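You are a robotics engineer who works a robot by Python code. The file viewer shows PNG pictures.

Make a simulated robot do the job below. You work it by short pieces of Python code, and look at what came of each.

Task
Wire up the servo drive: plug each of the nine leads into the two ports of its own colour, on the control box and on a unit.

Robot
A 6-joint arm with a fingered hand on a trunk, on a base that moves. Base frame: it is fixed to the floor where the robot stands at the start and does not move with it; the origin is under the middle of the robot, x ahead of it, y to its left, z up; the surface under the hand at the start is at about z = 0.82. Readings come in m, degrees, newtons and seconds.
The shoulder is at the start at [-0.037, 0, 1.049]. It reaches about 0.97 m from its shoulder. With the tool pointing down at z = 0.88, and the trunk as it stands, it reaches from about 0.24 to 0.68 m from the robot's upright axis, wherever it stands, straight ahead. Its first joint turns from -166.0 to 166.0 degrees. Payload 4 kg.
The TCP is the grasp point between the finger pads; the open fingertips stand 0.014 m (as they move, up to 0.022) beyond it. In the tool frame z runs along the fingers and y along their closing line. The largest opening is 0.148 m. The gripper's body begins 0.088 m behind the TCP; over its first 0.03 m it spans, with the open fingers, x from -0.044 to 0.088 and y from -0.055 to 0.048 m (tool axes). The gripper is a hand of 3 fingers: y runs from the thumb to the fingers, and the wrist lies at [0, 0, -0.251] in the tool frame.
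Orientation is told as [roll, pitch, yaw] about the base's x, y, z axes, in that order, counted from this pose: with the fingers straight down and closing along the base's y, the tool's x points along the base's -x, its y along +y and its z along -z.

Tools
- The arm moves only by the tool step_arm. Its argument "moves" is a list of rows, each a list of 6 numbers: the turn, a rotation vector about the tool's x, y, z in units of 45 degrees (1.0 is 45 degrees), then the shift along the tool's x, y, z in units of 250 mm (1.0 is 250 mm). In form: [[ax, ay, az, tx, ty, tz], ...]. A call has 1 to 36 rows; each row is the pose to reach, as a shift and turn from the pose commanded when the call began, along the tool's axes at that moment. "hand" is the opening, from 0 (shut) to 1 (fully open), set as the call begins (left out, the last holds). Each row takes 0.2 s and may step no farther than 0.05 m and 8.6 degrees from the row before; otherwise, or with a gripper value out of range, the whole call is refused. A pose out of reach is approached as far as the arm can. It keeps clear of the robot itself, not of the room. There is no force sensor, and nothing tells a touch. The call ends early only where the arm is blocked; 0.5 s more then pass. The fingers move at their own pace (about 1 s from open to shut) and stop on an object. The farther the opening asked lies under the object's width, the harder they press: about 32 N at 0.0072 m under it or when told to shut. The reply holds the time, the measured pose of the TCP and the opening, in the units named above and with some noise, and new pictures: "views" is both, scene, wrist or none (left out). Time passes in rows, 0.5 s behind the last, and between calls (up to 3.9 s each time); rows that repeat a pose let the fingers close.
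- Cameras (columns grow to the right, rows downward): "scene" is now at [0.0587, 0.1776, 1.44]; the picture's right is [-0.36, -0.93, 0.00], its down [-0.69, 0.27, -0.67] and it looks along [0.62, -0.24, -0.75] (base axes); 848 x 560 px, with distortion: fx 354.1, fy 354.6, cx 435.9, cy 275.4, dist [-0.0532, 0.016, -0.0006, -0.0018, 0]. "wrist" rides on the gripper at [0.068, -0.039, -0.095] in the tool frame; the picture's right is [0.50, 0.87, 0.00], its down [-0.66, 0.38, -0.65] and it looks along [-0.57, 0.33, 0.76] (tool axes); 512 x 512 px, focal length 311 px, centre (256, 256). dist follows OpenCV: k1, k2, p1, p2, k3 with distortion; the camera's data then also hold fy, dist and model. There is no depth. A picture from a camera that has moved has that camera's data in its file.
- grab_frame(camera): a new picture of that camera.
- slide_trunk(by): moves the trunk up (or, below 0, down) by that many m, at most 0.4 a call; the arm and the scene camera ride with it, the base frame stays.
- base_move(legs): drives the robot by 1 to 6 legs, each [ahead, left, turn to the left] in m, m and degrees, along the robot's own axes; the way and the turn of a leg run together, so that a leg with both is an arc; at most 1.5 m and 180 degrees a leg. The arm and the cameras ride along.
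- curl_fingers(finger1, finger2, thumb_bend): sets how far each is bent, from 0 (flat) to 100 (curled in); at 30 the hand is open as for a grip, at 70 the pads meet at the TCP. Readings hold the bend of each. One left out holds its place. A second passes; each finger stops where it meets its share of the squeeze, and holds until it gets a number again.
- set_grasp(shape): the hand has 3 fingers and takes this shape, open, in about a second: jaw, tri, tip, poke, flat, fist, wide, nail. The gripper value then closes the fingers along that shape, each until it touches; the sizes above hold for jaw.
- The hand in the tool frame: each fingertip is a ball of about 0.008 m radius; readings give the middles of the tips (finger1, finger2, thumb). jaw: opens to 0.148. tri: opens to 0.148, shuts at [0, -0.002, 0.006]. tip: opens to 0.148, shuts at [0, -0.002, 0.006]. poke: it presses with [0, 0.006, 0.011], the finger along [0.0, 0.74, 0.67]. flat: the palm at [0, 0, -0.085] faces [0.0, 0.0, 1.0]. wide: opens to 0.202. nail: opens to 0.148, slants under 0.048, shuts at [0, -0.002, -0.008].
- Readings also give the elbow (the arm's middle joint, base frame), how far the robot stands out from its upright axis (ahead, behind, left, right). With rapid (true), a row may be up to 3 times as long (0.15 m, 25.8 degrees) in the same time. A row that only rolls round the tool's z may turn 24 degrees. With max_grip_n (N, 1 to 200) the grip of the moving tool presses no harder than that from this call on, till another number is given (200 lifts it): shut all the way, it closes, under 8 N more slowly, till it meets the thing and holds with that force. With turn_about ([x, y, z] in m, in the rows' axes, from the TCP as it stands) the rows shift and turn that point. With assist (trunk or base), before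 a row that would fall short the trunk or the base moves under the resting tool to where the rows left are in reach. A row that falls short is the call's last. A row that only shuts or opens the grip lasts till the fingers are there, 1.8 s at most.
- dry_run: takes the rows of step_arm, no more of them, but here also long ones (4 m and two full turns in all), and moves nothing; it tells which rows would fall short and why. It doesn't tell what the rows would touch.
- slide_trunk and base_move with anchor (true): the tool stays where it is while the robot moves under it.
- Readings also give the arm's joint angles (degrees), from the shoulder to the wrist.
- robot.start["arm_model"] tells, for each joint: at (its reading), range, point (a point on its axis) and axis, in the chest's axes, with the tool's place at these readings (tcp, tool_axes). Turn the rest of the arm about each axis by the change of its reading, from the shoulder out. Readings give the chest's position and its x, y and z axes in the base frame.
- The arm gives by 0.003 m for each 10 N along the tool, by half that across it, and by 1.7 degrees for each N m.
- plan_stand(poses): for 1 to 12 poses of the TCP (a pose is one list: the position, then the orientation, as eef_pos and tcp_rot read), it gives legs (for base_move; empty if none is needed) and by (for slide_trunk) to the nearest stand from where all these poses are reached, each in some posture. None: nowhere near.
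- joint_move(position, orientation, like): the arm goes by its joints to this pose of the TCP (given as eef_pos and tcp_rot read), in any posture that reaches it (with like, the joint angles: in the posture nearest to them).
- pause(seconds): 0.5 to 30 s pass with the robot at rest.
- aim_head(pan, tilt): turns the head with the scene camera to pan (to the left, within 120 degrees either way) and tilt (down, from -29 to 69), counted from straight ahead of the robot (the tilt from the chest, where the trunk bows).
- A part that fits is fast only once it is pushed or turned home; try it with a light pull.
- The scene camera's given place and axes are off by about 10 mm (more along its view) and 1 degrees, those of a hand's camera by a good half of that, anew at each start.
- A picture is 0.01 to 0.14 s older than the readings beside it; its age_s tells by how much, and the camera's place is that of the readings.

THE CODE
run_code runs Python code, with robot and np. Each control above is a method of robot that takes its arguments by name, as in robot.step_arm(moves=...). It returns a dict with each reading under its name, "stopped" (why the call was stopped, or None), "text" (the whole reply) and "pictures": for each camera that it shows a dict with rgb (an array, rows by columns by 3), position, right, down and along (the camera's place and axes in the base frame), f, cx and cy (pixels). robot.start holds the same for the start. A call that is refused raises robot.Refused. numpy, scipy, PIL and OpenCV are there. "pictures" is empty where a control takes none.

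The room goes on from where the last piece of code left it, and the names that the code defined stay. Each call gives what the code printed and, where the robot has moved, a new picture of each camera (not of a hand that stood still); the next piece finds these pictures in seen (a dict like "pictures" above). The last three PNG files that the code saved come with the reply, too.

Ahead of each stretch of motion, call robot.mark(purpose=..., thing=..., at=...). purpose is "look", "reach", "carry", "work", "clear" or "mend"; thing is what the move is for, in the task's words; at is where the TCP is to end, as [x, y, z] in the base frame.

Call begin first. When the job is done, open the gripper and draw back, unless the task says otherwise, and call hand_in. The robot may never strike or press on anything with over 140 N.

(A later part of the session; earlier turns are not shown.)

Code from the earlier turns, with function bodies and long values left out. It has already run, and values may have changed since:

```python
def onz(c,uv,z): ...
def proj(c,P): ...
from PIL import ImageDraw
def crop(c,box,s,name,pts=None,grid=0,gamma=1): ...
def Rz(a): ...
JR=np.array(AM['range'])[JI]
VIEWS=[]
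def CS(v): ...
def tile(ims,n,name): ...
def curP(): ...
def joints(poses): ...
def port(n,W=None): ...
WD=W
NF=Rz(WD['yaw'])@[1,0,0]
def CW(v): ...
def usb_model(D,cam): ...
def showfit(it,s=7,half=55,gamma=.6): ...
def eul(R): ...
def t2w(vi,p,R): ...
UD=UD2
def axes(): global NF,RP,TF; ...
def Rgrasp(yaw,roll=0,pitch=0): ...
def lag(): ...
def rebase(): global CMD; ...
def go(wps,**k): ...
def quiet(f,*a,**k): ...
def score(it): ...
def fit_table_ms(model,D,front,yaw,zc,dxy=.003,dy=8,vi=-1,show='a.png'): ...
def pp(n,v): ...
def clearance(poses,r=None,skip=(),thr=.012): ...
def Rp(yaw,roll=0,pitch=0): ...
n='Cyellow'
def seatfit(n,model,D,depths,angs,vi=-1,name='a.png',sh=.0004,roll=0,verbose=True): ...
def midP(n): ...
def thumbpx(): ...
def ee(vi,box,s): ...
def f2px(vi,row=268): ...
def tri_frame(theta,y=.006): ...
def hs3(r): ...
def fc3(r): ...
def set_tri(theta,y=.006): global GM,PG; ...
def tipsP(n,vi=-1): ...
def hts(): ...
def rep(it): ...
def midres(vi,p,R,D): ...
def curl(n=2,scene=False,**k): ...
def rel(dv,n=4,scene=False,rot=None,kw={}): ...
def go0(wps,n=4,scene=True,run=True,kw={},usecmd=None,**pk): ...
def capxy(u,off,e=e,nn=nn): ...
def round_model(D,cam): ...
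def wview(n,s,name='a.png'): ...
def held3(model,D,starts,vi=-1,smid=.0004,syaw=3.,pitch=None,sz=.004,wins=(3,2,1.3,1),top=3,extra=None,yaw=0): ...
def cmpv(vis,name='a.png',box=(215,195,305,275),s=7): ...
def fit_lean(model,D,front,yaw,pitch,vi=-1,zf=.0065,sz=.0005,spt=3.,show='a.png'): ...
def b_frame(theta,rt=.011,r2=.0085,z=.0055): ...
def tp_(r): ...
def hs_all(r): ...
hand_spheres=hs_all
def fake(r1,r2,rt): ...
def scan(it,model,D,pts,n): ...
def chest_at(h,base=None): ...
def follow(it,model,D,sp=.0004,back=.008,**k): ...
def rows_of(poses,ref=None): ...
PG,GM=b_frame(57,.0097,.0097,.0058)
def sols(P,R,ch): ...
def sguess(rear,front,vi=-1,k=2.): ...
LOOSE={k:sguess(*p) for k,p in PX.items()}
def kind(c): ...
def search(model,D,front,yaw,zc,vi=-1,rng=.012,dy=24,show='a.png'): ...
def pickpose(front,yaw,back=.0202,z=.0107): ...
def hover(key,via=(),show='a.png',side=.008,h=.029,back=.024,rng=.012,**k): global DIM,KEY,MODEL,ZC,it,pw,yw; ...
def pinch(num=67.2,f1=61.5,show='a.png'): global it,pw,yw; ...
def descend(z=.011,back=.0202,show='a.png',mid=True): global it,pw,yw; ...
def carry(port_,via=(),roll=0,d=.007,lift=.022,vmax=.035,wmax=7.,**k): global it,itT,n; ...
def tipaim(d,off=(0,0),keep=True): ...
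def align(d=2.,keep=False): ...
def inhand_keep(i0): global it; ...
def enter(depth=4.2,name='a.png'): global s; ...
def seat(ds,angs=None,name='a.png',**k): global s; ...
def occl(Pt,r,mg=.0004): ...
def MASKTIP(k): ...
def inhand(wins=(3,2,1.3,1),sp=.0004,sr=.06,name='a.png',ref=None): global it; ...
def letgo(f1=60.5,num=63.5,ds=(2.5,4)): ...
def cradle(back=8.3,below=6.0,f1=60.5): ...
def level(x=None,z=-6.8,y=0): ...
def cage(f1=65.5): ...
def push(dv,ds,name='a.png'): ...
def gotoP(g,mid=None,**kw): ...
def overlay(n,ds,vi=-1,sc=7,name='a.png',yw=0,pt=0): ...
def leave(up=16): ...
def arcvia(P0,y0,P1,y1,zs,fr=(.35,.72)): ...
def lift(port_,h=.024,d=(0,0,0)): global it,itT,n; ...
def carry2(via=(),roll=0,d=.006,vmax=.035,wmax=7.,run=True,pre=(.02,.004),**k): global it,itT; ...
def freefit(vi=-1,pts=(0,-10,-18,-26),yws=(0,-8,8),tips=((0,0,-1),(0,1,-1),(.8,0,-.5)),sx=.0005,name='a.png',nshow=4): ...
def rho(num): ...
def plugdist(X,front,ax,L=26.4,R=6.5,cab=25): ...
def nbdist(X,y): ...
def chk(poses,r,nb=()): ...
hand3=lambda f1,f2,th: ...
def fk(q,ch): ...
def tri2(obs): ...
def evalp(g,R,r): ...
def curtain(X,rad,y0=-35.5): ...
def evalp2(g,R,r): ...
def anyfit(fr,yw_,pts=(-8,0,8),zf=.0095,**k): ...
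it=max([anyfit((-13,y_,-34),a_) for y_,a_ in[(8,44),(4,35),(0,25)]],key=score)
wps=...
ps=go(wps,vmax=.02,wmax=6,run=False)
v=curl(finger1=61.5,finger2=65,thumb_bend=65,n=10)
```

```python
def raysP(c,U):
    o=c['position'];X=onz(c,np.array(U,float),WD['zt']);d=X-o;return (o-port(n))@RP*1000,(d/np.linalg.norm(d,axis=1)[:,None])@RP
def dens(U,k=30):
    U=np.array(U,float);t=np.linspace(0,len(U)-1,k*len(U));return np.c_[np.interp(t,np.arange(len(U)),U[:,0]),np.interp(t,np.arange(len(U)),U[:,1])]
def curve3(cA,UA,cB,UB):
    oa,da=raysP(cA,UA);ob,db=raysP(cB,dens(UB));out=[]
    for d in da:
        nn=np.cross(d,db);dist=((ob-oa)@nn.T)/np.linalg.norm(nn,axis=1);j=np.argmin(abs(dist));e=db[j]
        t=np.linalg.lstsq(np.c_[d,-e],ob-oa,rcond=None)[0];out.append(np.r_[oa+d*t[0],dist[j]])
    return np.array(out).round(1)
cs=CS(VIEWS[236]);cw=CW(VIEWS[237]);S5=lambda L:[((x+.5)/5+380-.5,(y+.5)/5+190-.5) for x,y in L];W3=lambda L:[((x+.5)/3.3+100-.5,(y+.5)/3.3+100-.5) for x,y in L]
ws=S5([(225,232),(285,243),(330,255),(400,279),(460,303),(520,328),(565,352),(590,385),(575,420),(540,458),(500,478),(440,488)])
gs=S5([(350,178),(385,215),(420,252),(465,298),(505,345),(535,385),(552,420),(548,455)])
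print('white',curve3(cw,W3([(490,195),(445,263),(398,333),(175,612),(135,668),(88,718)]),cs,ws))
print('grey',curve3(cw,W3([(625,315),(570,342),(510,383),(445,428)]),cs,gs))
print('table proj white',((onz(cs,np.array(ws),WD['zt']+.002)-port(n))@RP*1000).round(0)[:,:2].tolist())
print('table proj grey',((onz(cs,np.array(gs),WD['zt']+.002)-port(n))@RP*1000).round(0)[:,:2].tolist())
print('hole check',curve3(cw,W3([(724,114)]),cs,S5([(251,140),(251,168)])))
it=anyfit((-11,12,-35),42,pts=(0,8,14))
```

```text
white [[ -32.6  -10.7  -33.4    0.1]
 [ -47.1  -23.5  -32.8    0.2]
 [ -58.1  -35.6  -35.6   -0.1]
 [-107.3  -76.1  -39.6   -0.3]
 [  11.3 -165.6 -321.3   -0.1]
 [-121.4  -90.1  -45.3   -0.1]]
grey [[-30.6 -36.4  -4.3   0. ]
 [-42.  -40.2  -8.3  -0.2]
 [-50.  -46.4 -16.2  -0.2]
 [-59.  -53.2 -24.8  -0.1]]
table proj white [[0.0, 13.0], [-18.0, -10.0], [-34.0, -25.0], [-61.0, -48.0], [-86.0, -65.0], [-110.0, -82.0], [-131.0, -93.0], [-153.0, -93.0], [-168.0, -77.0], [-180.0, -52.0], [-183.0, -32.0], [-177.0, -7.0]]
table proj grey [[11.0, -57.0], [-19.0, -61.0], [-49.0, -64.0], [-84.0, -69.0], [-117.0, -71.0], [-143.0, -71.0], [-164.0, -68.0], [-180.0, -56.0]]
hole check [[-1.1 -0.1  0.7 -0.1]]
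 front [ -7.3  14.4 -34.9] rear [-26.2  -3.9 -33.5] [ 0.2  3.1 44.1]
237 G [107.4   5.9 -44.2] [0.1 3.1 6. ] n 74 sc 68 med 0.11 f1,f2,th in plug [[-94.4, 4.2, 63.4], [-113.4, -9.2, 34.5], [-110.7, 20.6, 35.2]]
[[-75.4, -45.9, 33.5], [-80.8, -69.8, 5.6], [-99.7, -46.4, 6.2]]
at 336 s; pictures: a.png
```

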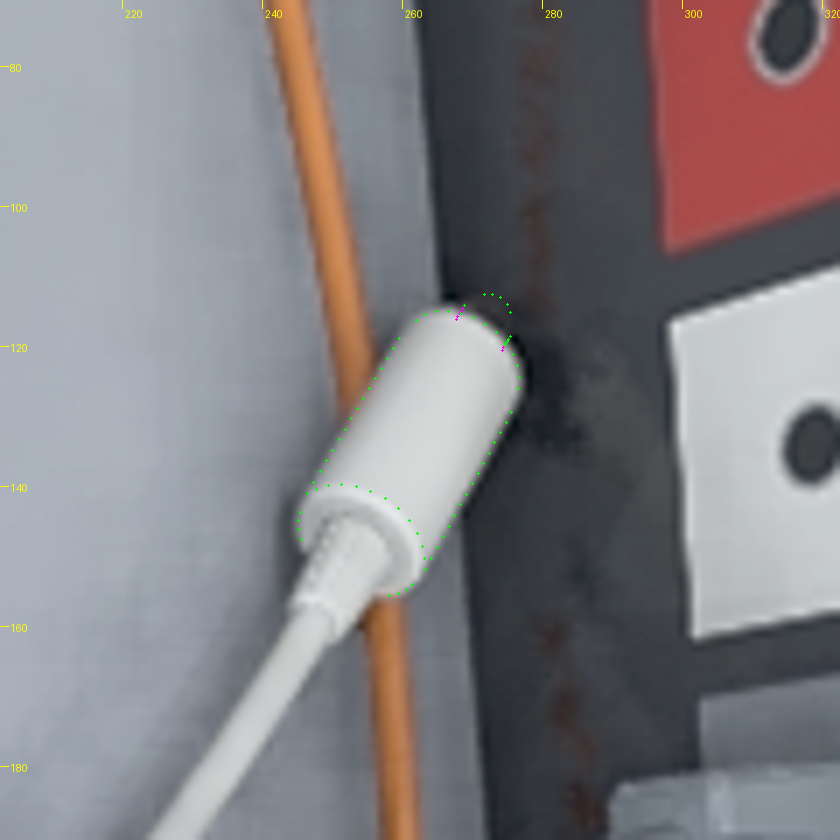

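```python
curl(finger1=62.5,finger2=67.2,thumb_bend=67.2,n=1)
rebase();R=RP@Rgrasp(31,0,-10);g=np.array([-58.5,-31,-35.3])
wps=[(pp(n,g+[-10,0,36]),RP@Rgrasp(34,0,-5)),(pp(n,g+[-2,3.5,19]),R),(pp(n,g+[0,0,8]),R),(pp(n,g),R)]
v=go(wps,vmax=.014,wmax=5,n=10,scene=True,usecmd=False)
print(tipsP(n).tolist());crop(v['w'],(170,130,330,330),5,'a.png',gamma=.6,grid=20)
```

```text
locate 238 {'Cred': 44, 'Cgreen': 43, 'Cgrey': 18, 'Cblue': 10, 'Cpink': 32, 'Cwhite': 33} [-0.05  0.25  1.39] [0.06 0.05 0.02] 0.11
bend [62.0, 67.0, 67.0] tips [[15.6, 0.0, 23.6], [-1.6, -12.1, -1.7], [-1.0, 11.7, -1.6]] lag [-0.1  1.4 -0.8]
clearance mm: {'table': (0.4, 'thtip', 7), 'Cgrey': (2.3, 'f1dist', 6)}
8 rows; q min [ 21.  29. 101. -95. -56. 106.] max [ 29.  32. 103. -93. -40. 116.] err 0.0
locate 239 {'Cred': 44, 'Cgrey': 13, 'Cyellow': 5, 'Cblue': 7, 'Cwhite': 34} [-0.16  1.73 -0.69] [ 0.08 -0.03  0.04] 0.14
miss mm [-0.1 -0.1  1.8] deg [ 0.1 -0.4 -0.1] lag [-0.1 -0.1  1.8] bend [62.0, 70.0, 67.0] tips [[15.6, 0.0, 23.6], [-1.2, -9.5, 2.1], [-1.0, 11.7, -1.6]]
[[-42.1, -21.2, -12.8], [-54.4, -39.7, -31.2], [-65.7, -21.8, -34.9]]
at 339 s; pictures: scene, wrist, a.png
```

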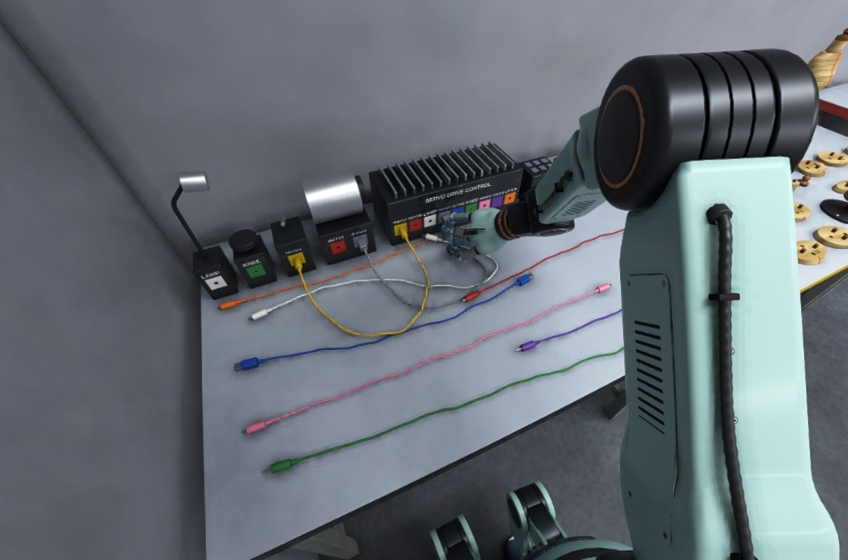

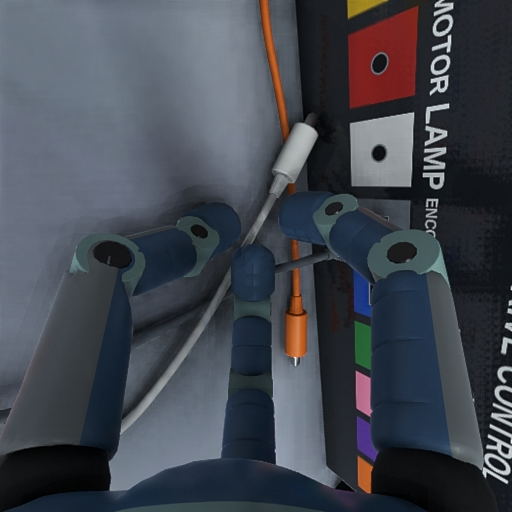

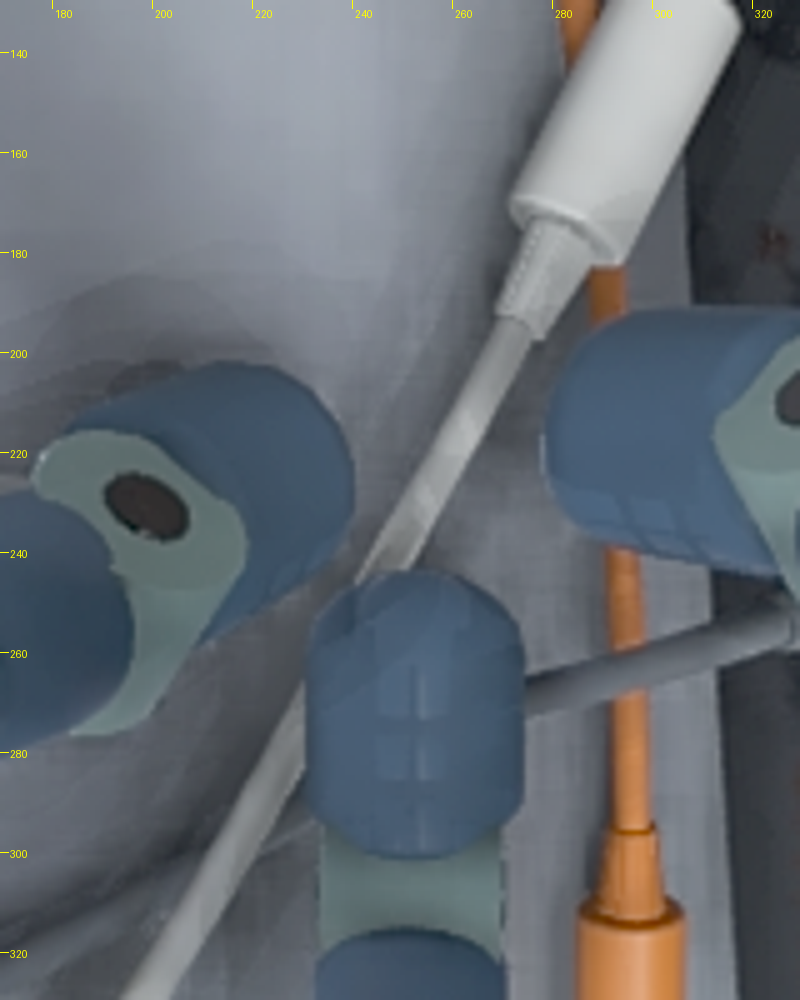

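```python
rebase();R=RP@Rgrasp(31,0,-21);lf=Rz(31)[:,1];g=np.array([-58.5,-31,-35.5])-lf*6
wps=[(pp(n,g+lf*5+[0,0,7]),RP@Rgrasp(31,0,-15)),(pp(n,g-lf*.5+[0,0,6]),R),(pp(n,g),R)]
v=go(wps,vmax=.005,wmax=4,n=10,scene=True,usecmd=False)
print(tipsP(n).tolist());crop(v['w'],(170,130,330,330),5,'a.png',gamma=.6,grid=20)
```

```text
clearance mm: {'table': (0.5, 'thtip', 6), 'Cgrey': (-2.9, 'f1dip', 6)}
7 rows; q min [  18.   30.   95. -119.  -40.  115.] max [ 21.  31. 101. -95. -36. 140.] err 0.0
locate 240 {'Cwhite': 34, 'Cred': 30, 'Cgrey': 13} [0.45 0.68 0.22] [ 0.03 -0.    0.01] 0.11
miss mm [-0.1 -1.4  0.6] deg [-0.4  0.3 -0. ] lag [-0.1 -1.4  0.6] bend [62.0, 69.0, 67.0] tips [[15.1, -0.9, 23.2], [-1.7, -9.8, 0.5], [-1.1, 11.8, -1.3]]
[[-35.8, -26.7, -18.8], [-51.7, -46.7, -33.8], [-62.9, -28.3, -35.7]]
at 340 s; pictures: scene, wrist, a.png
```

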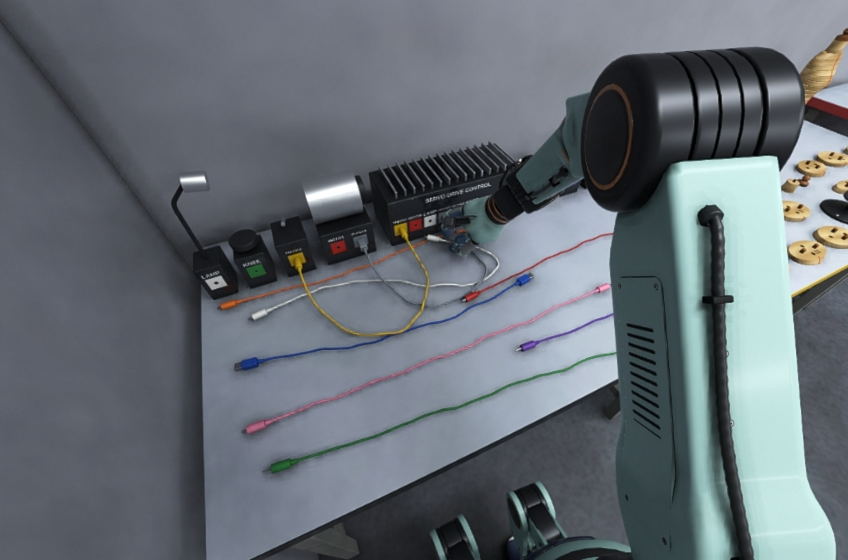

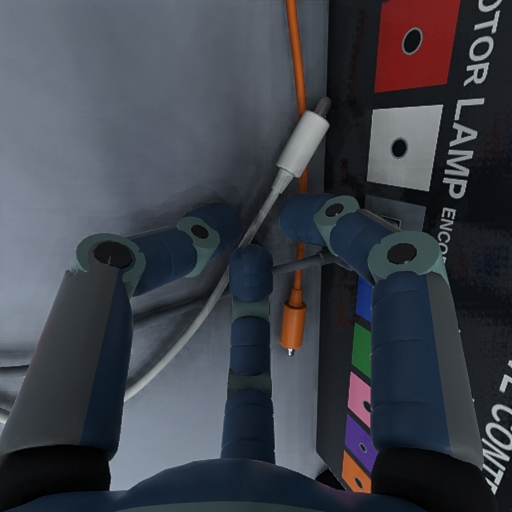

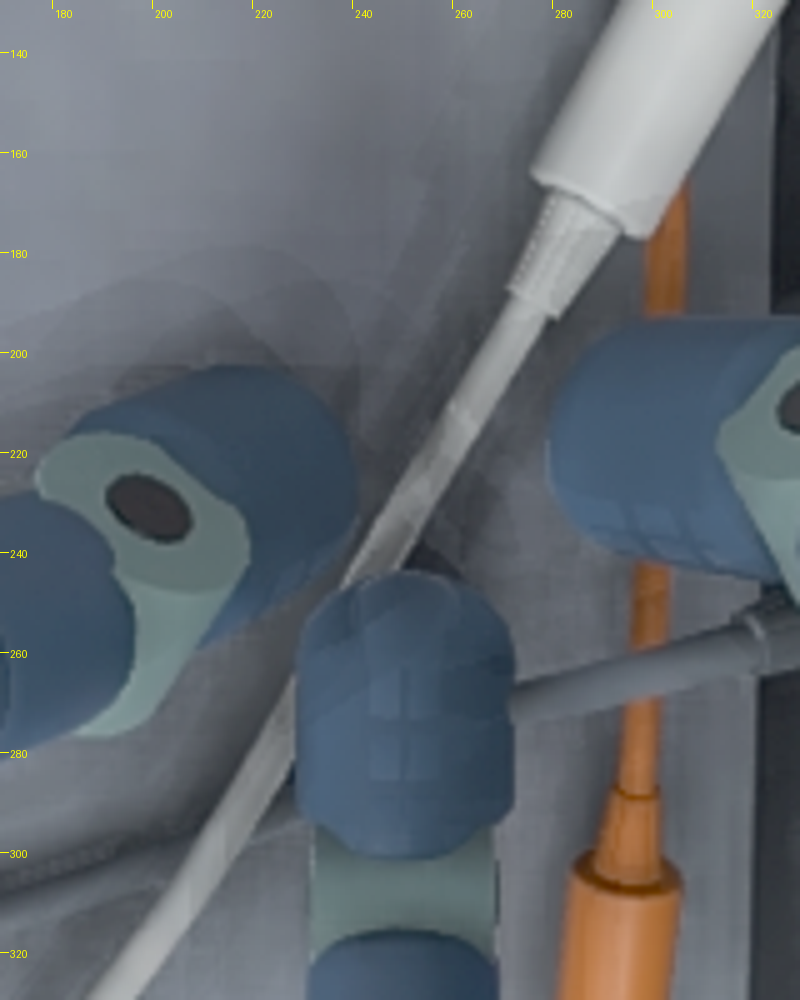

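```python
it=max([anyfit((x_,y_,-34),a_,pts=(-8,0),zf=.011) for x_,y_,a_ in[(-7,12,46),(-7,8,46),(-9,10,50)]],key=score);showfit(it,s=7,half=60).save('a.png')
pw_,Rw_=t2w(it['vi'],it['p'],it['R']);P,R=curP();H=R@GM.T
for t in(0,26.4,38.4,50,60,70,80): X=pw_-Rw_[:,0]*t/1000;print(t,((X-port(n))@RP*1000).round(1),'G',((X-P)@H*1000).round(1),proj(CW(VIEWS[-1]),X).round(0))
o,d=raysP(CW(VIEWS[-1]),[(262,212),(243,243),(224,275),(210,298)])
for dd in d: print([(o+dd*(z-o[2])/dd[2]).round(0).tolist() for z in(-42.9,-38.5,-35)])
crop(VIEWS[-1]['s'],(400,200,540,320),6,'b.png',gamma=.7,grid=20)
```

```text
front [-10.9  11.1 -33.7] rear [-28.2  -8.3 -38.1] [-0.4 -9.8 48.3]
240 G [58.5 18.8 24.3] [ -7.4 -30.2  19.8] n 49 sc 32 med 0.3 f1,f2,th in plug [[-41.6, -6.7, 22.2], [-69.3, -8.1, 11.8], [-63.4, 12.6, 8.9]]
[[-35.8, -26.7, -18.8], [-51.7, -46.7, -33.8], [-62.9, -28.3, -35.7]]
 front [ -8.9   9.9 -33.5] rear [-27.1  -8.4 -39.2] [  0.2 -12.6  45.2]
240 G [59.4 16.6 24.9] [ -5.7 -33.3  16.6] n 39 sc 26 med 0.26 f1,f2,th in plug [[-40.6, -6.6, 24.1], [-68.7, -9.5, 15.1], [-64.0, 11.5, 12.0]]
[[-35.8, -26.7, -18.8], [-51.7, -46.7, -33.8], [-62.9, -28.3, -35.7]]
 front [-10.9  12.6 -35.7] rear [-24.8  -9.4 -40. ] [-1.2 -9.2 57.9]
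240 G [60.  20.1 22.7] [-11.9 -28.2  30.4] n 75 sc 67 med 0.11 f1,f2,th in plug [[-43.2, -0.3, 24.2], [-70.7, 2.8, 13.6], [-61.4, 22.1, 10.5]]
[[-35.8, -26.7, -18.8], [-51.7, -46.7, -33.8], [-62.9, -28.3, -35.7]]
0 [-10.9  12.6 -35.7] G [60.  20.1 22.7] [317. 117.]
26.4 [-24.8  -9.4 -40. ] G [39.9  8.3 10.2] [287. 170.]
38.4 [-31.1 -19.5 -41.9] G [30.8  2.9  4.5] [275. 193.]
50 [-37.1 -29.2 -43.8] G [22.  -2.2 -1. ] [263. 214.]
60 [-42.4 -37.5 -45.4] G [14.4 -6.7 -5.7] [253. 232.]
70 [-47.6 -45.9 -47. ] G [  6.8 -11.2 -10.4] [243. 249.]
80 [-52.9 -54.3 -48.6] G [ -0.8 -15.6 -15.1] [234. 266.]
[[-38.0, -28.0, -43.0], [-41.0, -26.0, -38.0], [-43.0, -25.0, -35.0]]
[[-50.0, -41.0, -43.0], [-52.0, -39.0, -38.0], [-54.0, -37.0, -35.0]]
[[-61.0, -55.0, -43.0], [-63.0, -52.0, -38.0], [-64.0, -50.0, -35.0]]
[[-70.0, -65.0, -43.0], [-71.0, -62.0, -38.0], [-73.0, -60.0, -35.0]]
at 340 s; pictures: a.png, b.png
```

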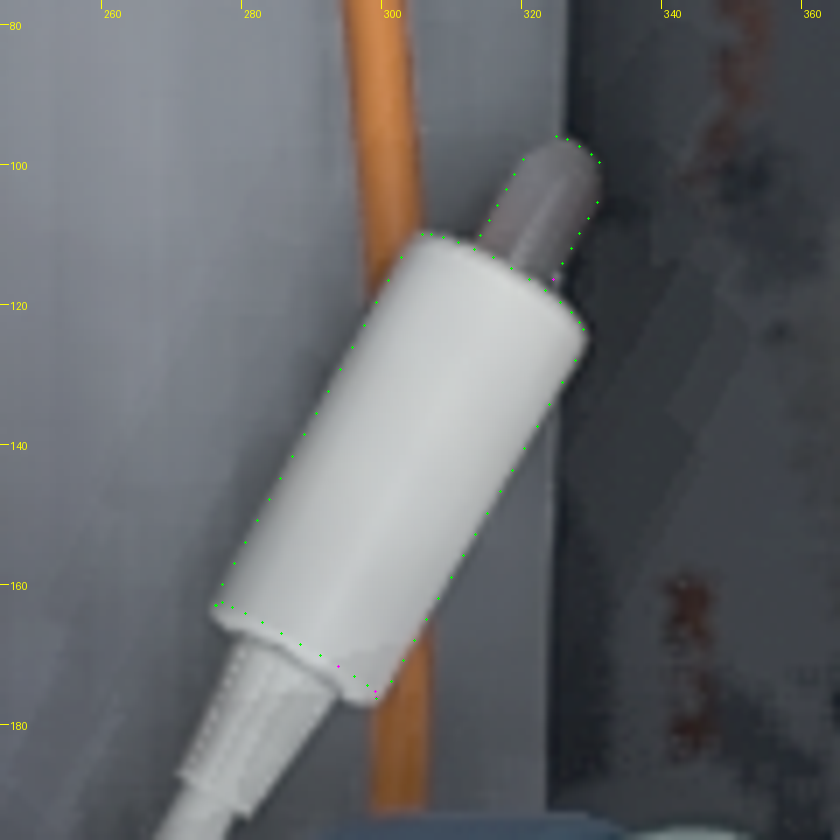

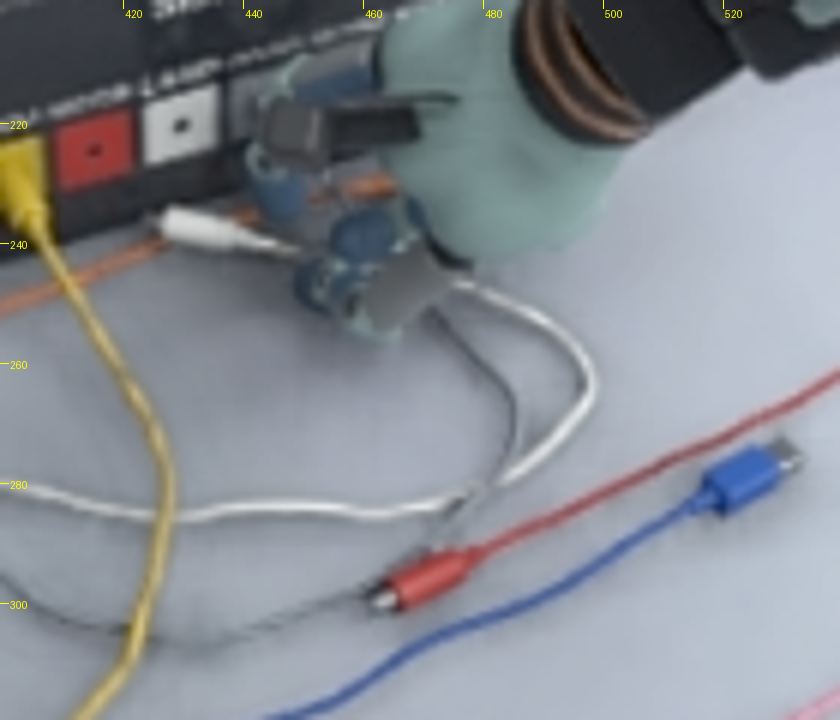

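```python
rebase();P,R=curP();g=(P-port(n))@RP*1000;print(g.round(1))
wps=[(pp(n,g+[-1,0,-.6]),RP@Rgrasp(31,8,-21)),(pp(n,g+[-16,0,-.8]),RP@Rgrasp(29,8,-20)),(pp(n,g+[-36,12,-.8]),RP@Rgrasp(24,8,-18)),(pp(n,g+[-54,27,-.8]),RP@Rgrasp(20,8,-16))]
v=go(wps,vmax=.009,wmax=5,n=6,scene=True,usecmd=False)
print(tipsP(n).tolist());crop(v['s'],(380,200,540,320),6,'b.png',gamma=.7,grid=20)
```

```text
[-55.5 -37.6 -34.9]
clearance mm: {'table': (1.0, 'f2tip', 10), 'Cgrey': (-6.9, 'f1dip', 3)}
11 rows; q min [  19.   24.   92. -120.  -41.  125.] max [ 21.  33. 113. -91. -32. 147.] err 0.0
locate 241 {'Cred': 37, 'Cgreen': 9, 'Cgrey': 32, 'Cyellow': 1, 'Cblue': 22, 'Cwhite': 32} [-0.01 -0.2   0.07] [ 0.1  -0.07  0.1 ] 0.12
miss mm [ 0.4  0.9 -0.2] deg [ 0.2  0.2 -0.1] lag [ 0.4  0.9 -0.2] bend [62.0, 69.0, 66.0] tips [[15.0, 0.8, 23.6], [0.5, -12.3, 3.6], [-2.3, 11.9, -0.9]]
[[-88.7, -5.0, -17.5], [-103.9, -21.3, -34.3], [-115.1, 0.8, -34.5]]
at 343 s; pictures: scene, wrist, b.png
```

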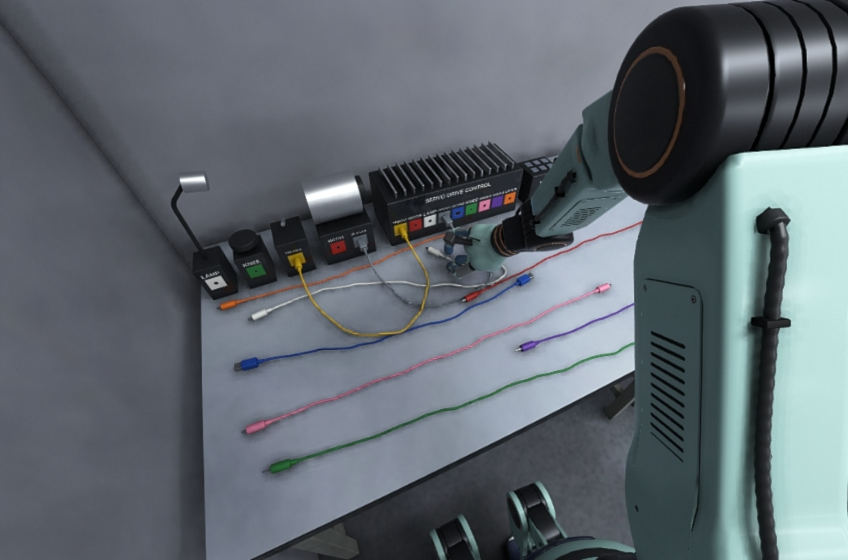

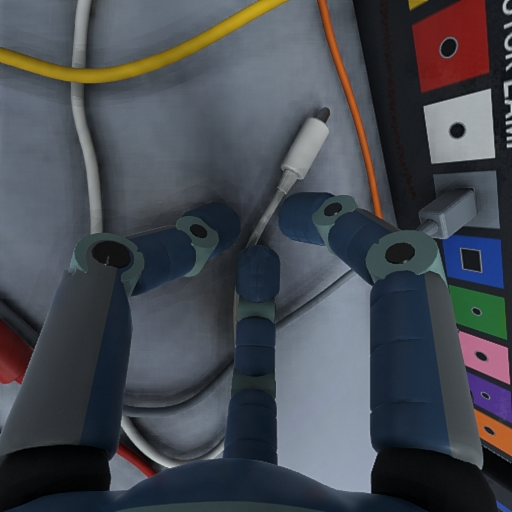

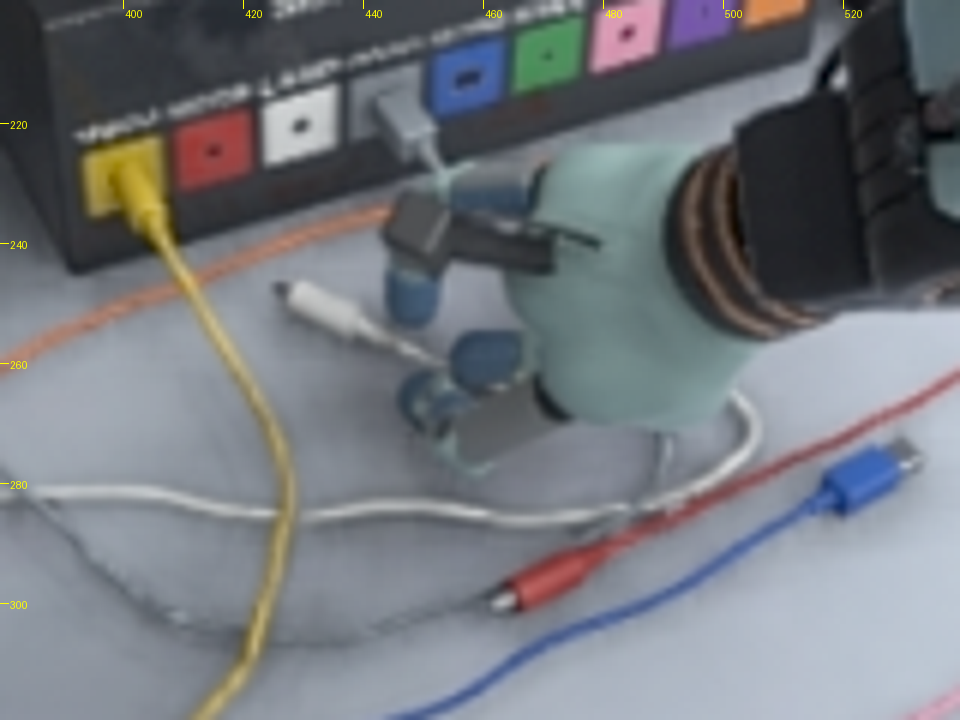

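```python
c=CW(VIEWS[-1]);a=onz(c,np.array([[293,174],[317,124.]]),WD['zt']+.0065);d=a[1]-a[0];y0=np.degrees(np.arctan2(d[1],d[0]))
pw,yw,it=fit_table_ms(MODEL,DIM,a[1][:2],y0,ZC,show='b.png');print(((pw-port(n))@RP*1000).round(1),yw-2.68)
def checkhome(nm_,vi=-1,ds=None):
    M,D,_=kind(nm_[1:]);l=D['l']*1000
    return seatfit(nm_,M,D,ds or[l-2,l],[(0,0)],vi=vi,sh=.0005,name='a.png')
checkhome('Cgrey')
g=pickpose(pw,yw,.022,.0105);r=hand3(61.5,65.7,65.7);C,rad,nm=hand_spheres(r);X=(g[0]+(C-PG)@g[1].T-port(n))@RP*1000
print([(nm[i],X[i].round(0).tolist()) for i in range(18)]);clearance([g],r=r)
o,d=raysP(c,[(420,232),(350,272),(280,325),(225,375)]);print([(o+dd*(-38-o[1])/dd[1]).round(0).tolist() for dd in d],[(o+dd*(-42.9-o[2])/dd[2]).round(0).tolist() for dd in d])
```

```text
on table [0.774  0.0537 0.8275] 36.5 scores [53, 54, 53, 22, 53, 30, 53] sd [0.14 0.11] 0.3
[-46.7  23.5 -38.6] 33.82
score 43 med 0.21 depth 12.6 ang [ 2.2 -0.7  1.5] rear [-26.5  -0.4  -0.4] hole [ 0.3 -0.1]
score 43 med 0.21 depth 12.7 ang [ 2.2 -0.8  1.5] rear [-26.5  -0.4  -0.5] hole [ 0.3 -0.1]
tips [[-88.7, 30.0, -17.5], [-103.9, 13.7, -34.3], [-115.1, 35.8, -34.5]]
[('f1tip', [-52.0, 20.0, -11.0]), ('f1dist', [-55.0, 18.0, 0.0]), ('f1dip', [-57.0, 17.0, 12.0]), ('f1mid', [-64.0, 12.0, 26.0]), ('f1pip', [-72.0, 7.0, 39.0]), ('f1prox', [-92.0, -7.0, 47.0]), ('f2tip', [-59.0, -1.0, -37.0]), ('f2dist', [-63.0, -12.0, -36.0]), ('f2dip', [-67.0, -24.0, -35.0]), ('f2mid', [-75.0, -37.0, -30.0]), ('f2pip', [-83.0, -50.0, -25.0]), ('f2prox', [-102.0, -59.0, -9.0]), ('thtip', [-74.0, 22.0, -37.0]), ('thdist', [-86.0, 22.0, -36.0]), ('thdip', [-98.0, 23.0, -35.0]), ('thmid', [-113.0, 21.0, -30.0]), ('thpip', [-129.0, 18.0, -25.0]), ('thprox', [-144.0, 4.0, -9.0])]
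clearance mm: {'table': (-0.1, 'f2tip', 0)}
[[-32.0, -38.0, -4.0], [-74.0, -38.0, -10.0], [-117.0, -38.0, -8.0], [-145.0, -38.0, -3.0]] [[21.0, -68.0, -43.0], [-47.0, -62.0, -43.0], [-102.0, -64.0, -43.0], [-140.0, -69.0, -43.0]]
at 343 s; pictures: b.png, a.png
```

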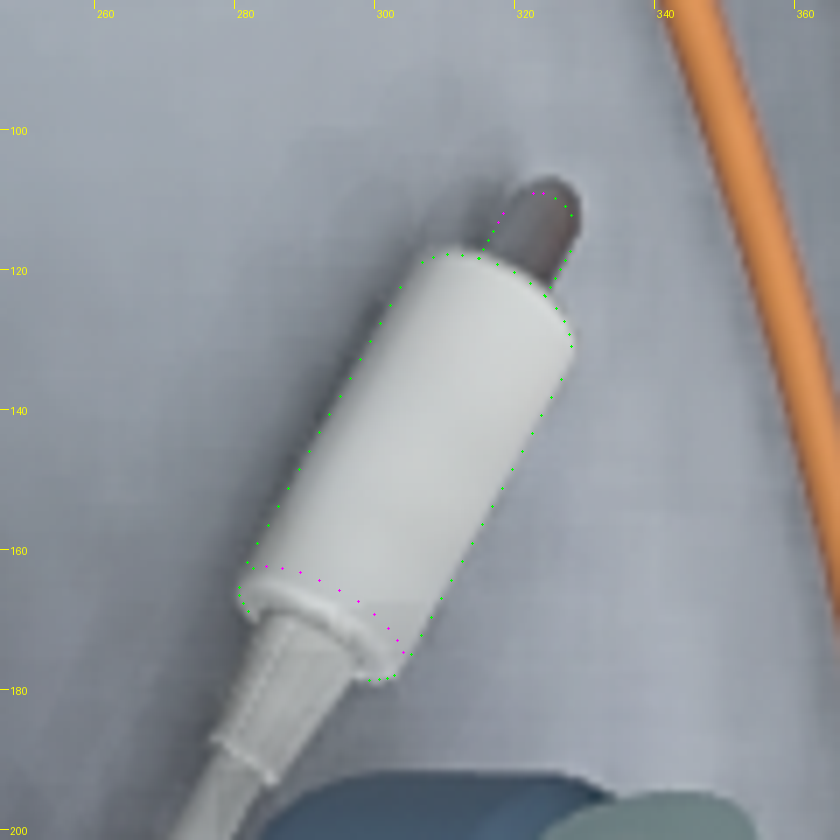

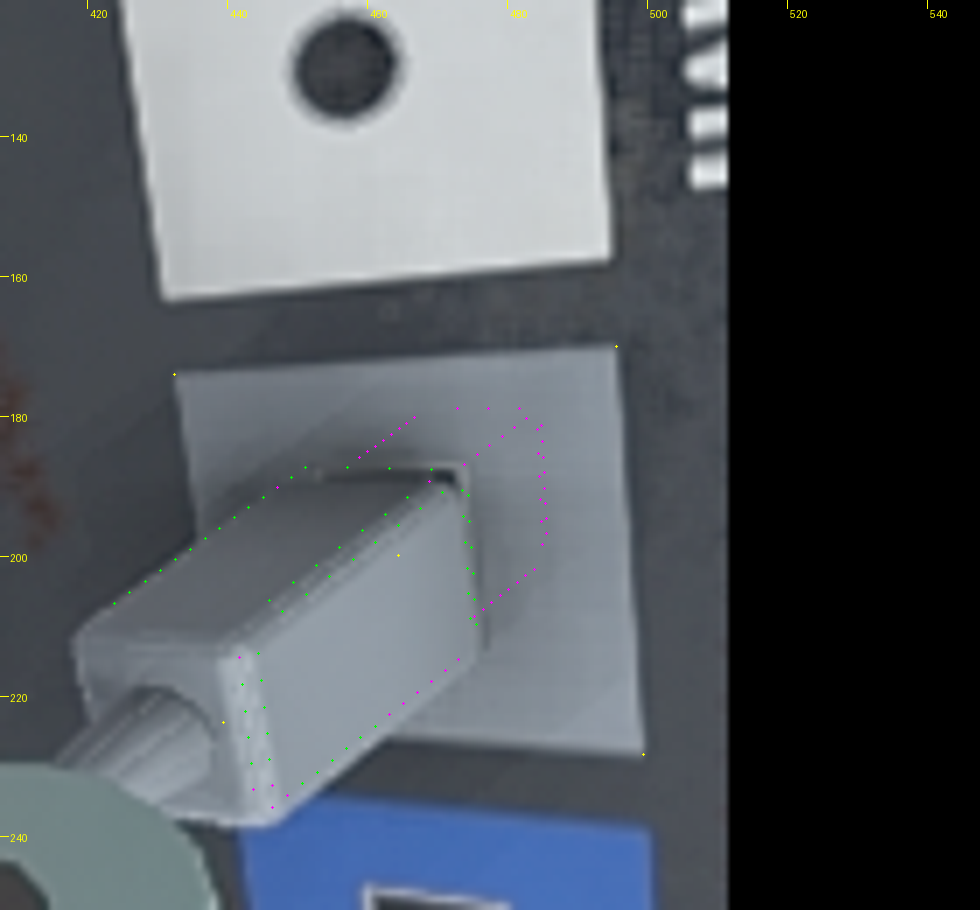

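```python
def ov(nm_,vi,depth,sc=7,half=32):
    M,D,_=kind(nm_[1:]);c=CW(VIEWS[vi]);Q=RP;pw_=port(nm_)-NF*(D['l']-depth/1000)
    P,T=M(D,Q.T@(c['position']-pw_));P=P[P[:,0]<1e-4];m=proj(c,port(nm_)-NF*.012)
    box=(m[0]-half,m[1]-half,m[0]+half,m[1]+half);im=crop(c,box,sc,None,gamma=.55);d=ImageDraw.Draw(im)
    for p in P:
        u=proj(c,pw_+Q@p);X,Y=(u[0]+.5-int(box[0]))*sc,(u[1]+.5-int(box[1]))*sc;d.ellipse([X-1,Y-1,X+1,Y+1],fill=(255,0,0))
    d.text((5,5),'%s v%d depth %.1f'%(nm_,vi,depth),fill=(255,255,0));return im
tile([ov('Cgrey',k,12.8) for k in(229,231,233,234,237,241)]+[ov('Ugrey',223,12.8),ov('Cgrey',241,11.3)],4,'a.png')
for k in(231,233,234,241): print(k,end=' ');quiet(lambda:0);b=quiet(seatfit,'Cgrey',usb_model,UD,[9.5,11,12.8],[(0,0)],vi=k,sh=.0003,name=None);print(round(b['depth'],1),round(b['sc']),eul(RP.T@b['Rw']))
```

```text
231 12.5 43 [-2.5 -0.1 -1.2]
233 11.7 43 [-3.  -4.1  7.6]
234 6.2 36 [-1.6  4.2 -5.8]
241 12.9 43 [ 2.5 -3.5  3.1]
at 343 s; pictures: a.png
```

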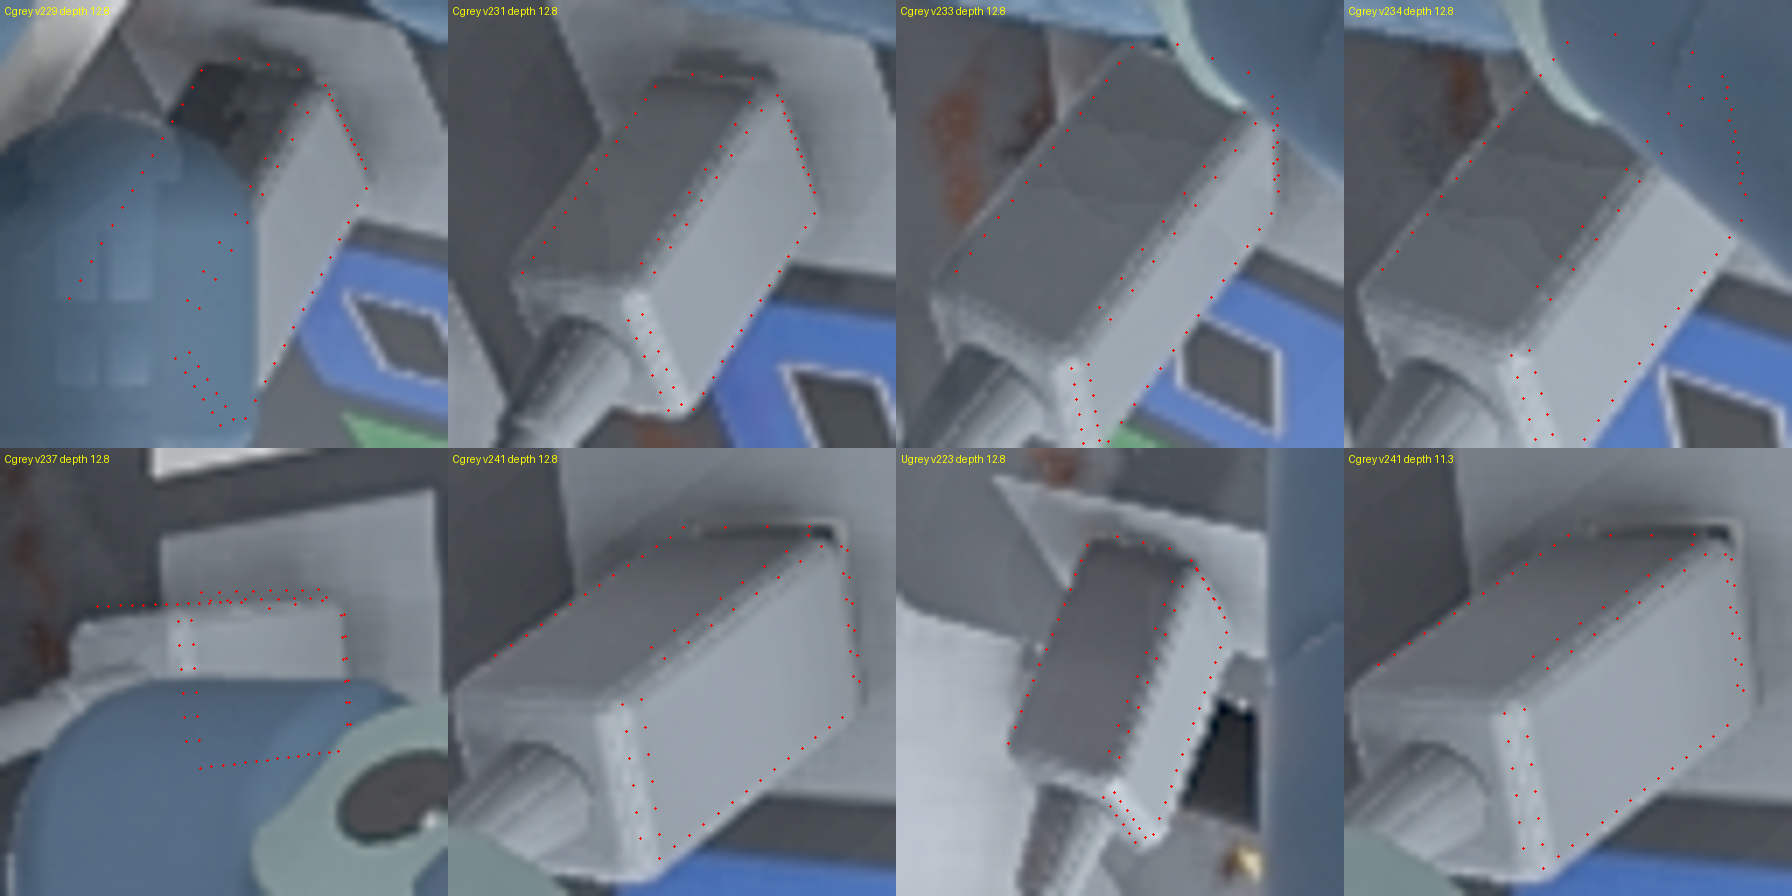

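```python
LOOSE['whiteR']=(pw[:2].copy(),yw);rebase();P,R=curP()
hover('whiteR',via=[(P+[0,0,.012],R),(P+[.008,.004,.026],Rgrasp(28,3,-8))],vmax=.016,h=.027,usecmd=False)
curl(finger1=62.5,finger2=65.7,thumb_bend=65.7,n=6)
pw,yw,it=fit_table_ms(MODEL,DIM,pw[:2],yw,ZC,dxy=.0015,dy=4);print(((pw-port(n))@RP*1000).round(1),yw-2.68)
```

```text
clearance mm: {'table': (5.8, 'thtip', 0)}
9 rows; q min [ 19.  23. 110. -93. -48.  97.] max [ 20.  30. 114. -78. -32. 128.] err 0.0
locate 242 {'Cyellow': 29, 'Cred': 29, 'Cblue': 8, 'Cgrey': 5} [0.03 0.86 0.2 ] [ 0.04 -0.01  0.05] 0.07
miss mm [ 0.3  1.4 -1.8] deg [ 0.3  0.  -0. ] lag [ 0.3  1.4 -1.8] bend [62.0, 67.0, 67.0] tips [[14.0, 0.0, 22.3], [-0.6, -10.2, -1.8], [-1.0, 12.3, -2.3]]
found [0.7617 0.0625 0.8275] 40.7 off guess [-12.3   8.8] 4.2 scores [18, 17, 19, 18, 11] med 0.12
locate 243 {'Cyellow': 29, 'Cred': 29, 'Cblue': 8, 'Cgrey': 5} [0.05 0.86 0.19] [ 0.04 -0.01  0.05] 0.06
bend [62.0, 65.0, 65.0] tips [[14.0, 0.0, 22.3], [-2.4, -14.5, -3.5], [-1.9, 16.0, -3.1]] lag [ 0.2  1.2 -1.6]
on table [0.7567 0.0637 0.8275] 43.3 scores [10, 10, 15, 12, 10, 9, 12] sd [0.18 0.16] 0.6
[-63.5  34.3 -38.6] 40.62
at 346 s; pictures: scene, wrist, a.png
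```

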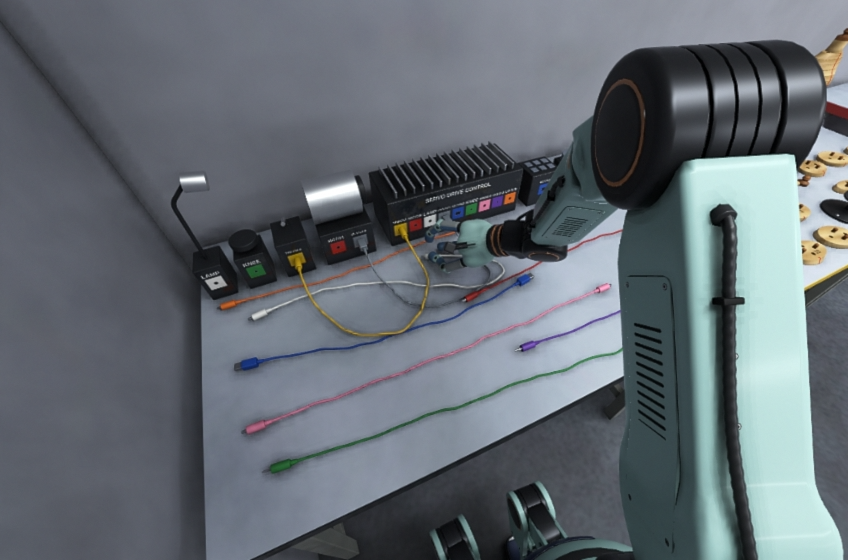

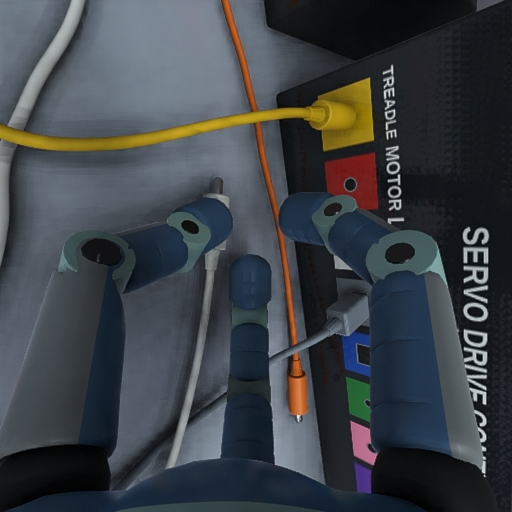

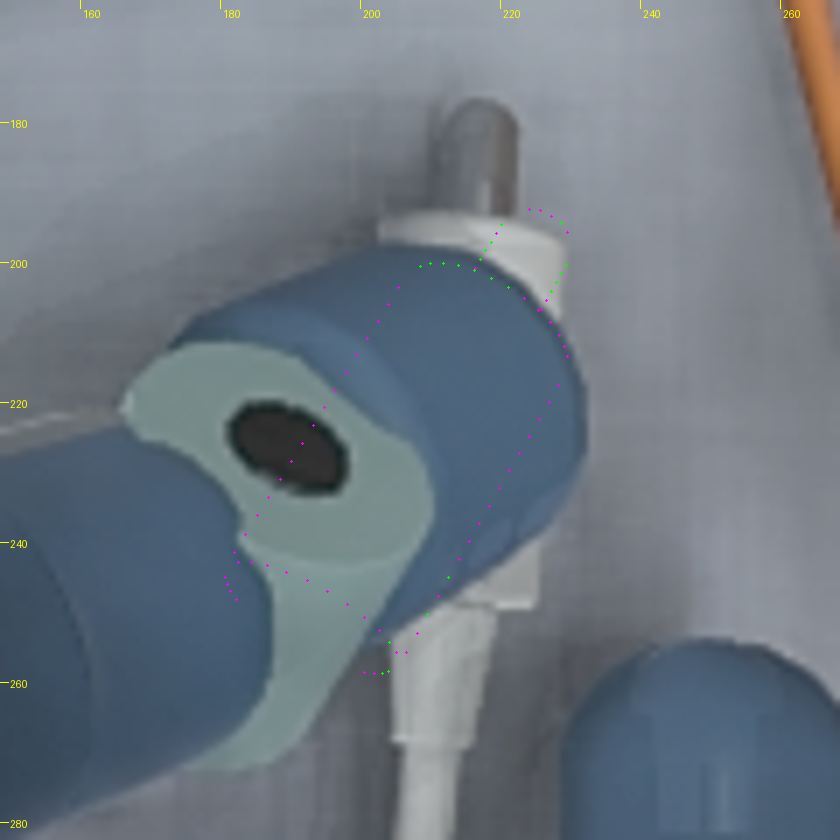

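```python
def pxfit(rear,front,vi=-1,show='a.png'):
    global pw,yw,it
    c=CW(VIEWS[vi]);a=onz(c,np.array([rear,front],float),WD['zt']+ZC);d=a[1]-a[0];y0=np.degrees(np.arctan2(d[1],d[0]))
    pw,yw,it=fit_table_ms(MODEL,DIM,a[1][:2],y0,ZC,vi=vi,dxy=.0015,dy=4,show=show);print(((pw-port(n))@RP*1000).round(1),round(yw-2.68,1))
pxfit((212,248),(216,196))
g=pickpose(pw,yw,.022,.0105);r=hand3(62.5,65.7,65.7);C,rad,nm=hand_spheres(r);X=(g[0]+(C-PG)@g[1].T-port(n))@RP*1000
print([(nm[i],X[i].round(0).tolist()) for i in range(18)]);clearance([g],r=r);print(joints([g]))
print('white',(onz(CW(VIEWS[-1]),np.array([(209,300),(197,370),(175,450)]),WD['zt']+.003)-port(n))@RP*1000)
o,d=raysP(CW(VIEWS[-1]),[(330,329),(275,356),(225,395),(170,435),(120,480)]);print([(o+dd*(-42.9-o[2])/dd[2]).round(0).tolist() for dd in d])
```

```text
on table [0.7563 0.0699 0.8275] 73.2 scores [35, 35, 35, 35, 27, 36, 33] sd [0.09 0.15] 0.5
[-63.6  40.5 -38.5] 70.5
[('f1tip', [-66.0, 33.0, -13.0]), ('f1dist', [-67.0, 31.0, -1.0]), ('f1dip', [-68.0, 28.0, 11.0]), ('f1mid', [-71.0, 20.0, 25.0]), ('f1pip', [-74.0, 12.0, 38.0]), ('f1prox', [-82.0, -12.0, 47.0]), ('f2tip', [-59.0, 14.0, -37.0]), ('f2dist', [-55.0, 2.0, -36.0]), ('f2dip', [-51.0, -9.0, -35.0]), ('f2mid', [-50.0, -25.0, -30.0]), ('f2pip', [-49.0, -41.0, -25.0]), ('f2prox', [-59.0, -59.0, -9.0]), ('thtip', [-84.0, 23.0, -37.0]), ('thdist', [-94.0, 16.0, -36.0]), ('thdip', [-104.0, 10.0, -35.0]), ('thmid', [-115.0, -2.0, -30.0]), ('thpip', [-126.0, -13.0, -25.0]), ('thprox', [-130.0, -34.0, -9.0])]
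clearance mm: {'table': (-0.1, 'f2tip', 0), 'Cgrey': (11.7, 'f2pip', 0)}
(array([[  22.7108,   45.6897,   78.2954, -114.864 ,  -74.0633,  107.3556]]), np.float64(1.72226753628583e-11))
white [[ -77.2183   -9.7944  -42.0767]
 [ -92.2645  -41.0407  -42.0767]
 [-112.5426  -71.8138  -42.0767]]
[[32.0, -77.0, -43.0], [-35.0, -65.0, -43.0], [-78.0, -65.0, -43.0], [-113.0, -64.0, -43.0], [-137.0, -66.0, -43.0]]
at 346 s; pictures: a.png
```

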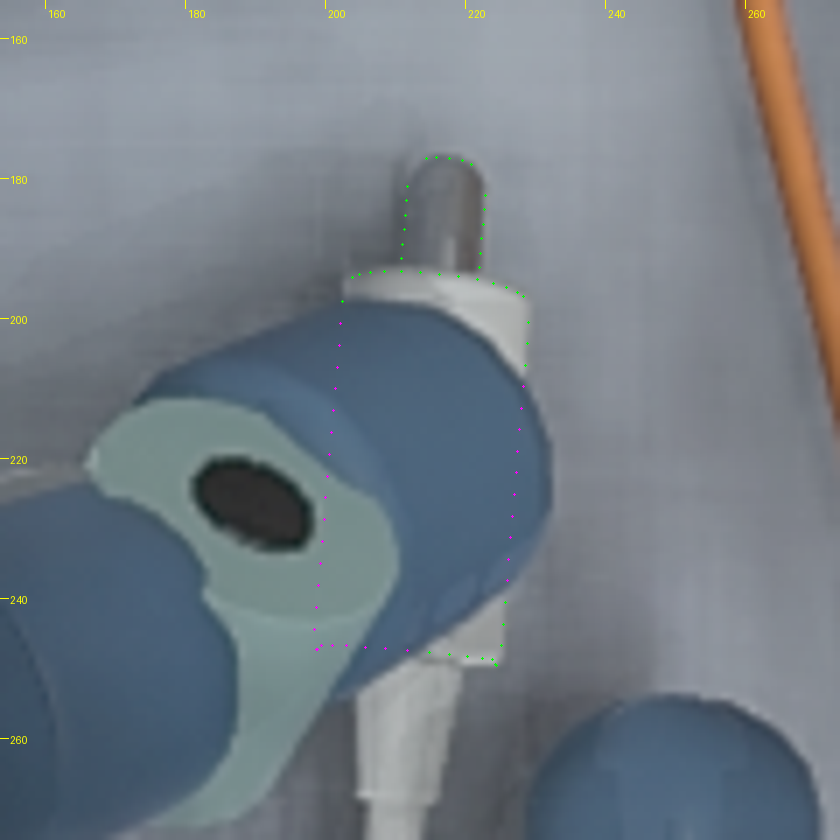

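```python
def descend2(dyaw=0,z=.0103,back=.022,mid=.011,show='a.png',wmax=7.,pitch=0,roll=0):
    global pw,yw,it
    rebase();g=pickpose(pw,yw,back,z);R=Rgrasp(yw+dyaw,roll,pitch)
    v=go(([(g[0]+[0,0,mid],R)] if mid else [])+[(g[0],R)],vmax=.008,wmax=wmax,n=6,scene=False,usecmd=False)
    pw,yw,it=fit_table_ms(MODEL,DIM,pw[:2],yw,ZC,dxy=.0015,dy=4,show=show);rep(it);print('heights',hts())
robot.mark(purpose='mend',thing='white lead plug',at=[float(x) for x in pickpose(pw,yw,.022)[0]])
descend2(dyaw=-10,mid=.014)
```

```text
clearance mm: {'table': (-1.2, 'f2tip', 7), 'Cgrey': (7.0, 'f2pip', 4)}
8 rows; q min [  20.   30.   88. -107.  -66.   97.] max [ 23.  41. 109. -80. -49. 106.] err 0.0
locate 244 {'Cgreen': 4, 'Cgrey': 4, 'Cyellow': 23, 'Cblue': 15, 'Cwhite': 1} [-0.01  1.56 -0.22] [0.08 0.01 0.06] 0.08
miss mm [-1.7 -1.6  1. ] deg [ 0.  -0.   0.2] lag [-1.7 -1.6  1. ] bend [62.0, 65.0, 65.0] tips [[16.0, 0.3, 23.0], [-2.9, -15.5, -3.4], [-1.6, 14.4, -3.4]]
on table [0.757  0.071  0.8275] 76.6 scores [51, 51, 51, 51, 51, 51, 51] sd [0.13 0.14] 0.4
244 G [25.2  3.  -4.8] [ 0.   0.1 13.2] n 63 sc 51 med 0.17 f1,f2,th in plug [[-9.6, -0.5, 27.8], [-31.6, -11.5, 1.4], [-23.5, 17.3, 1.4]]
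heights [34.3  7.9  7.9]
at 348 s; pictures: scene, wrist, a.png
```

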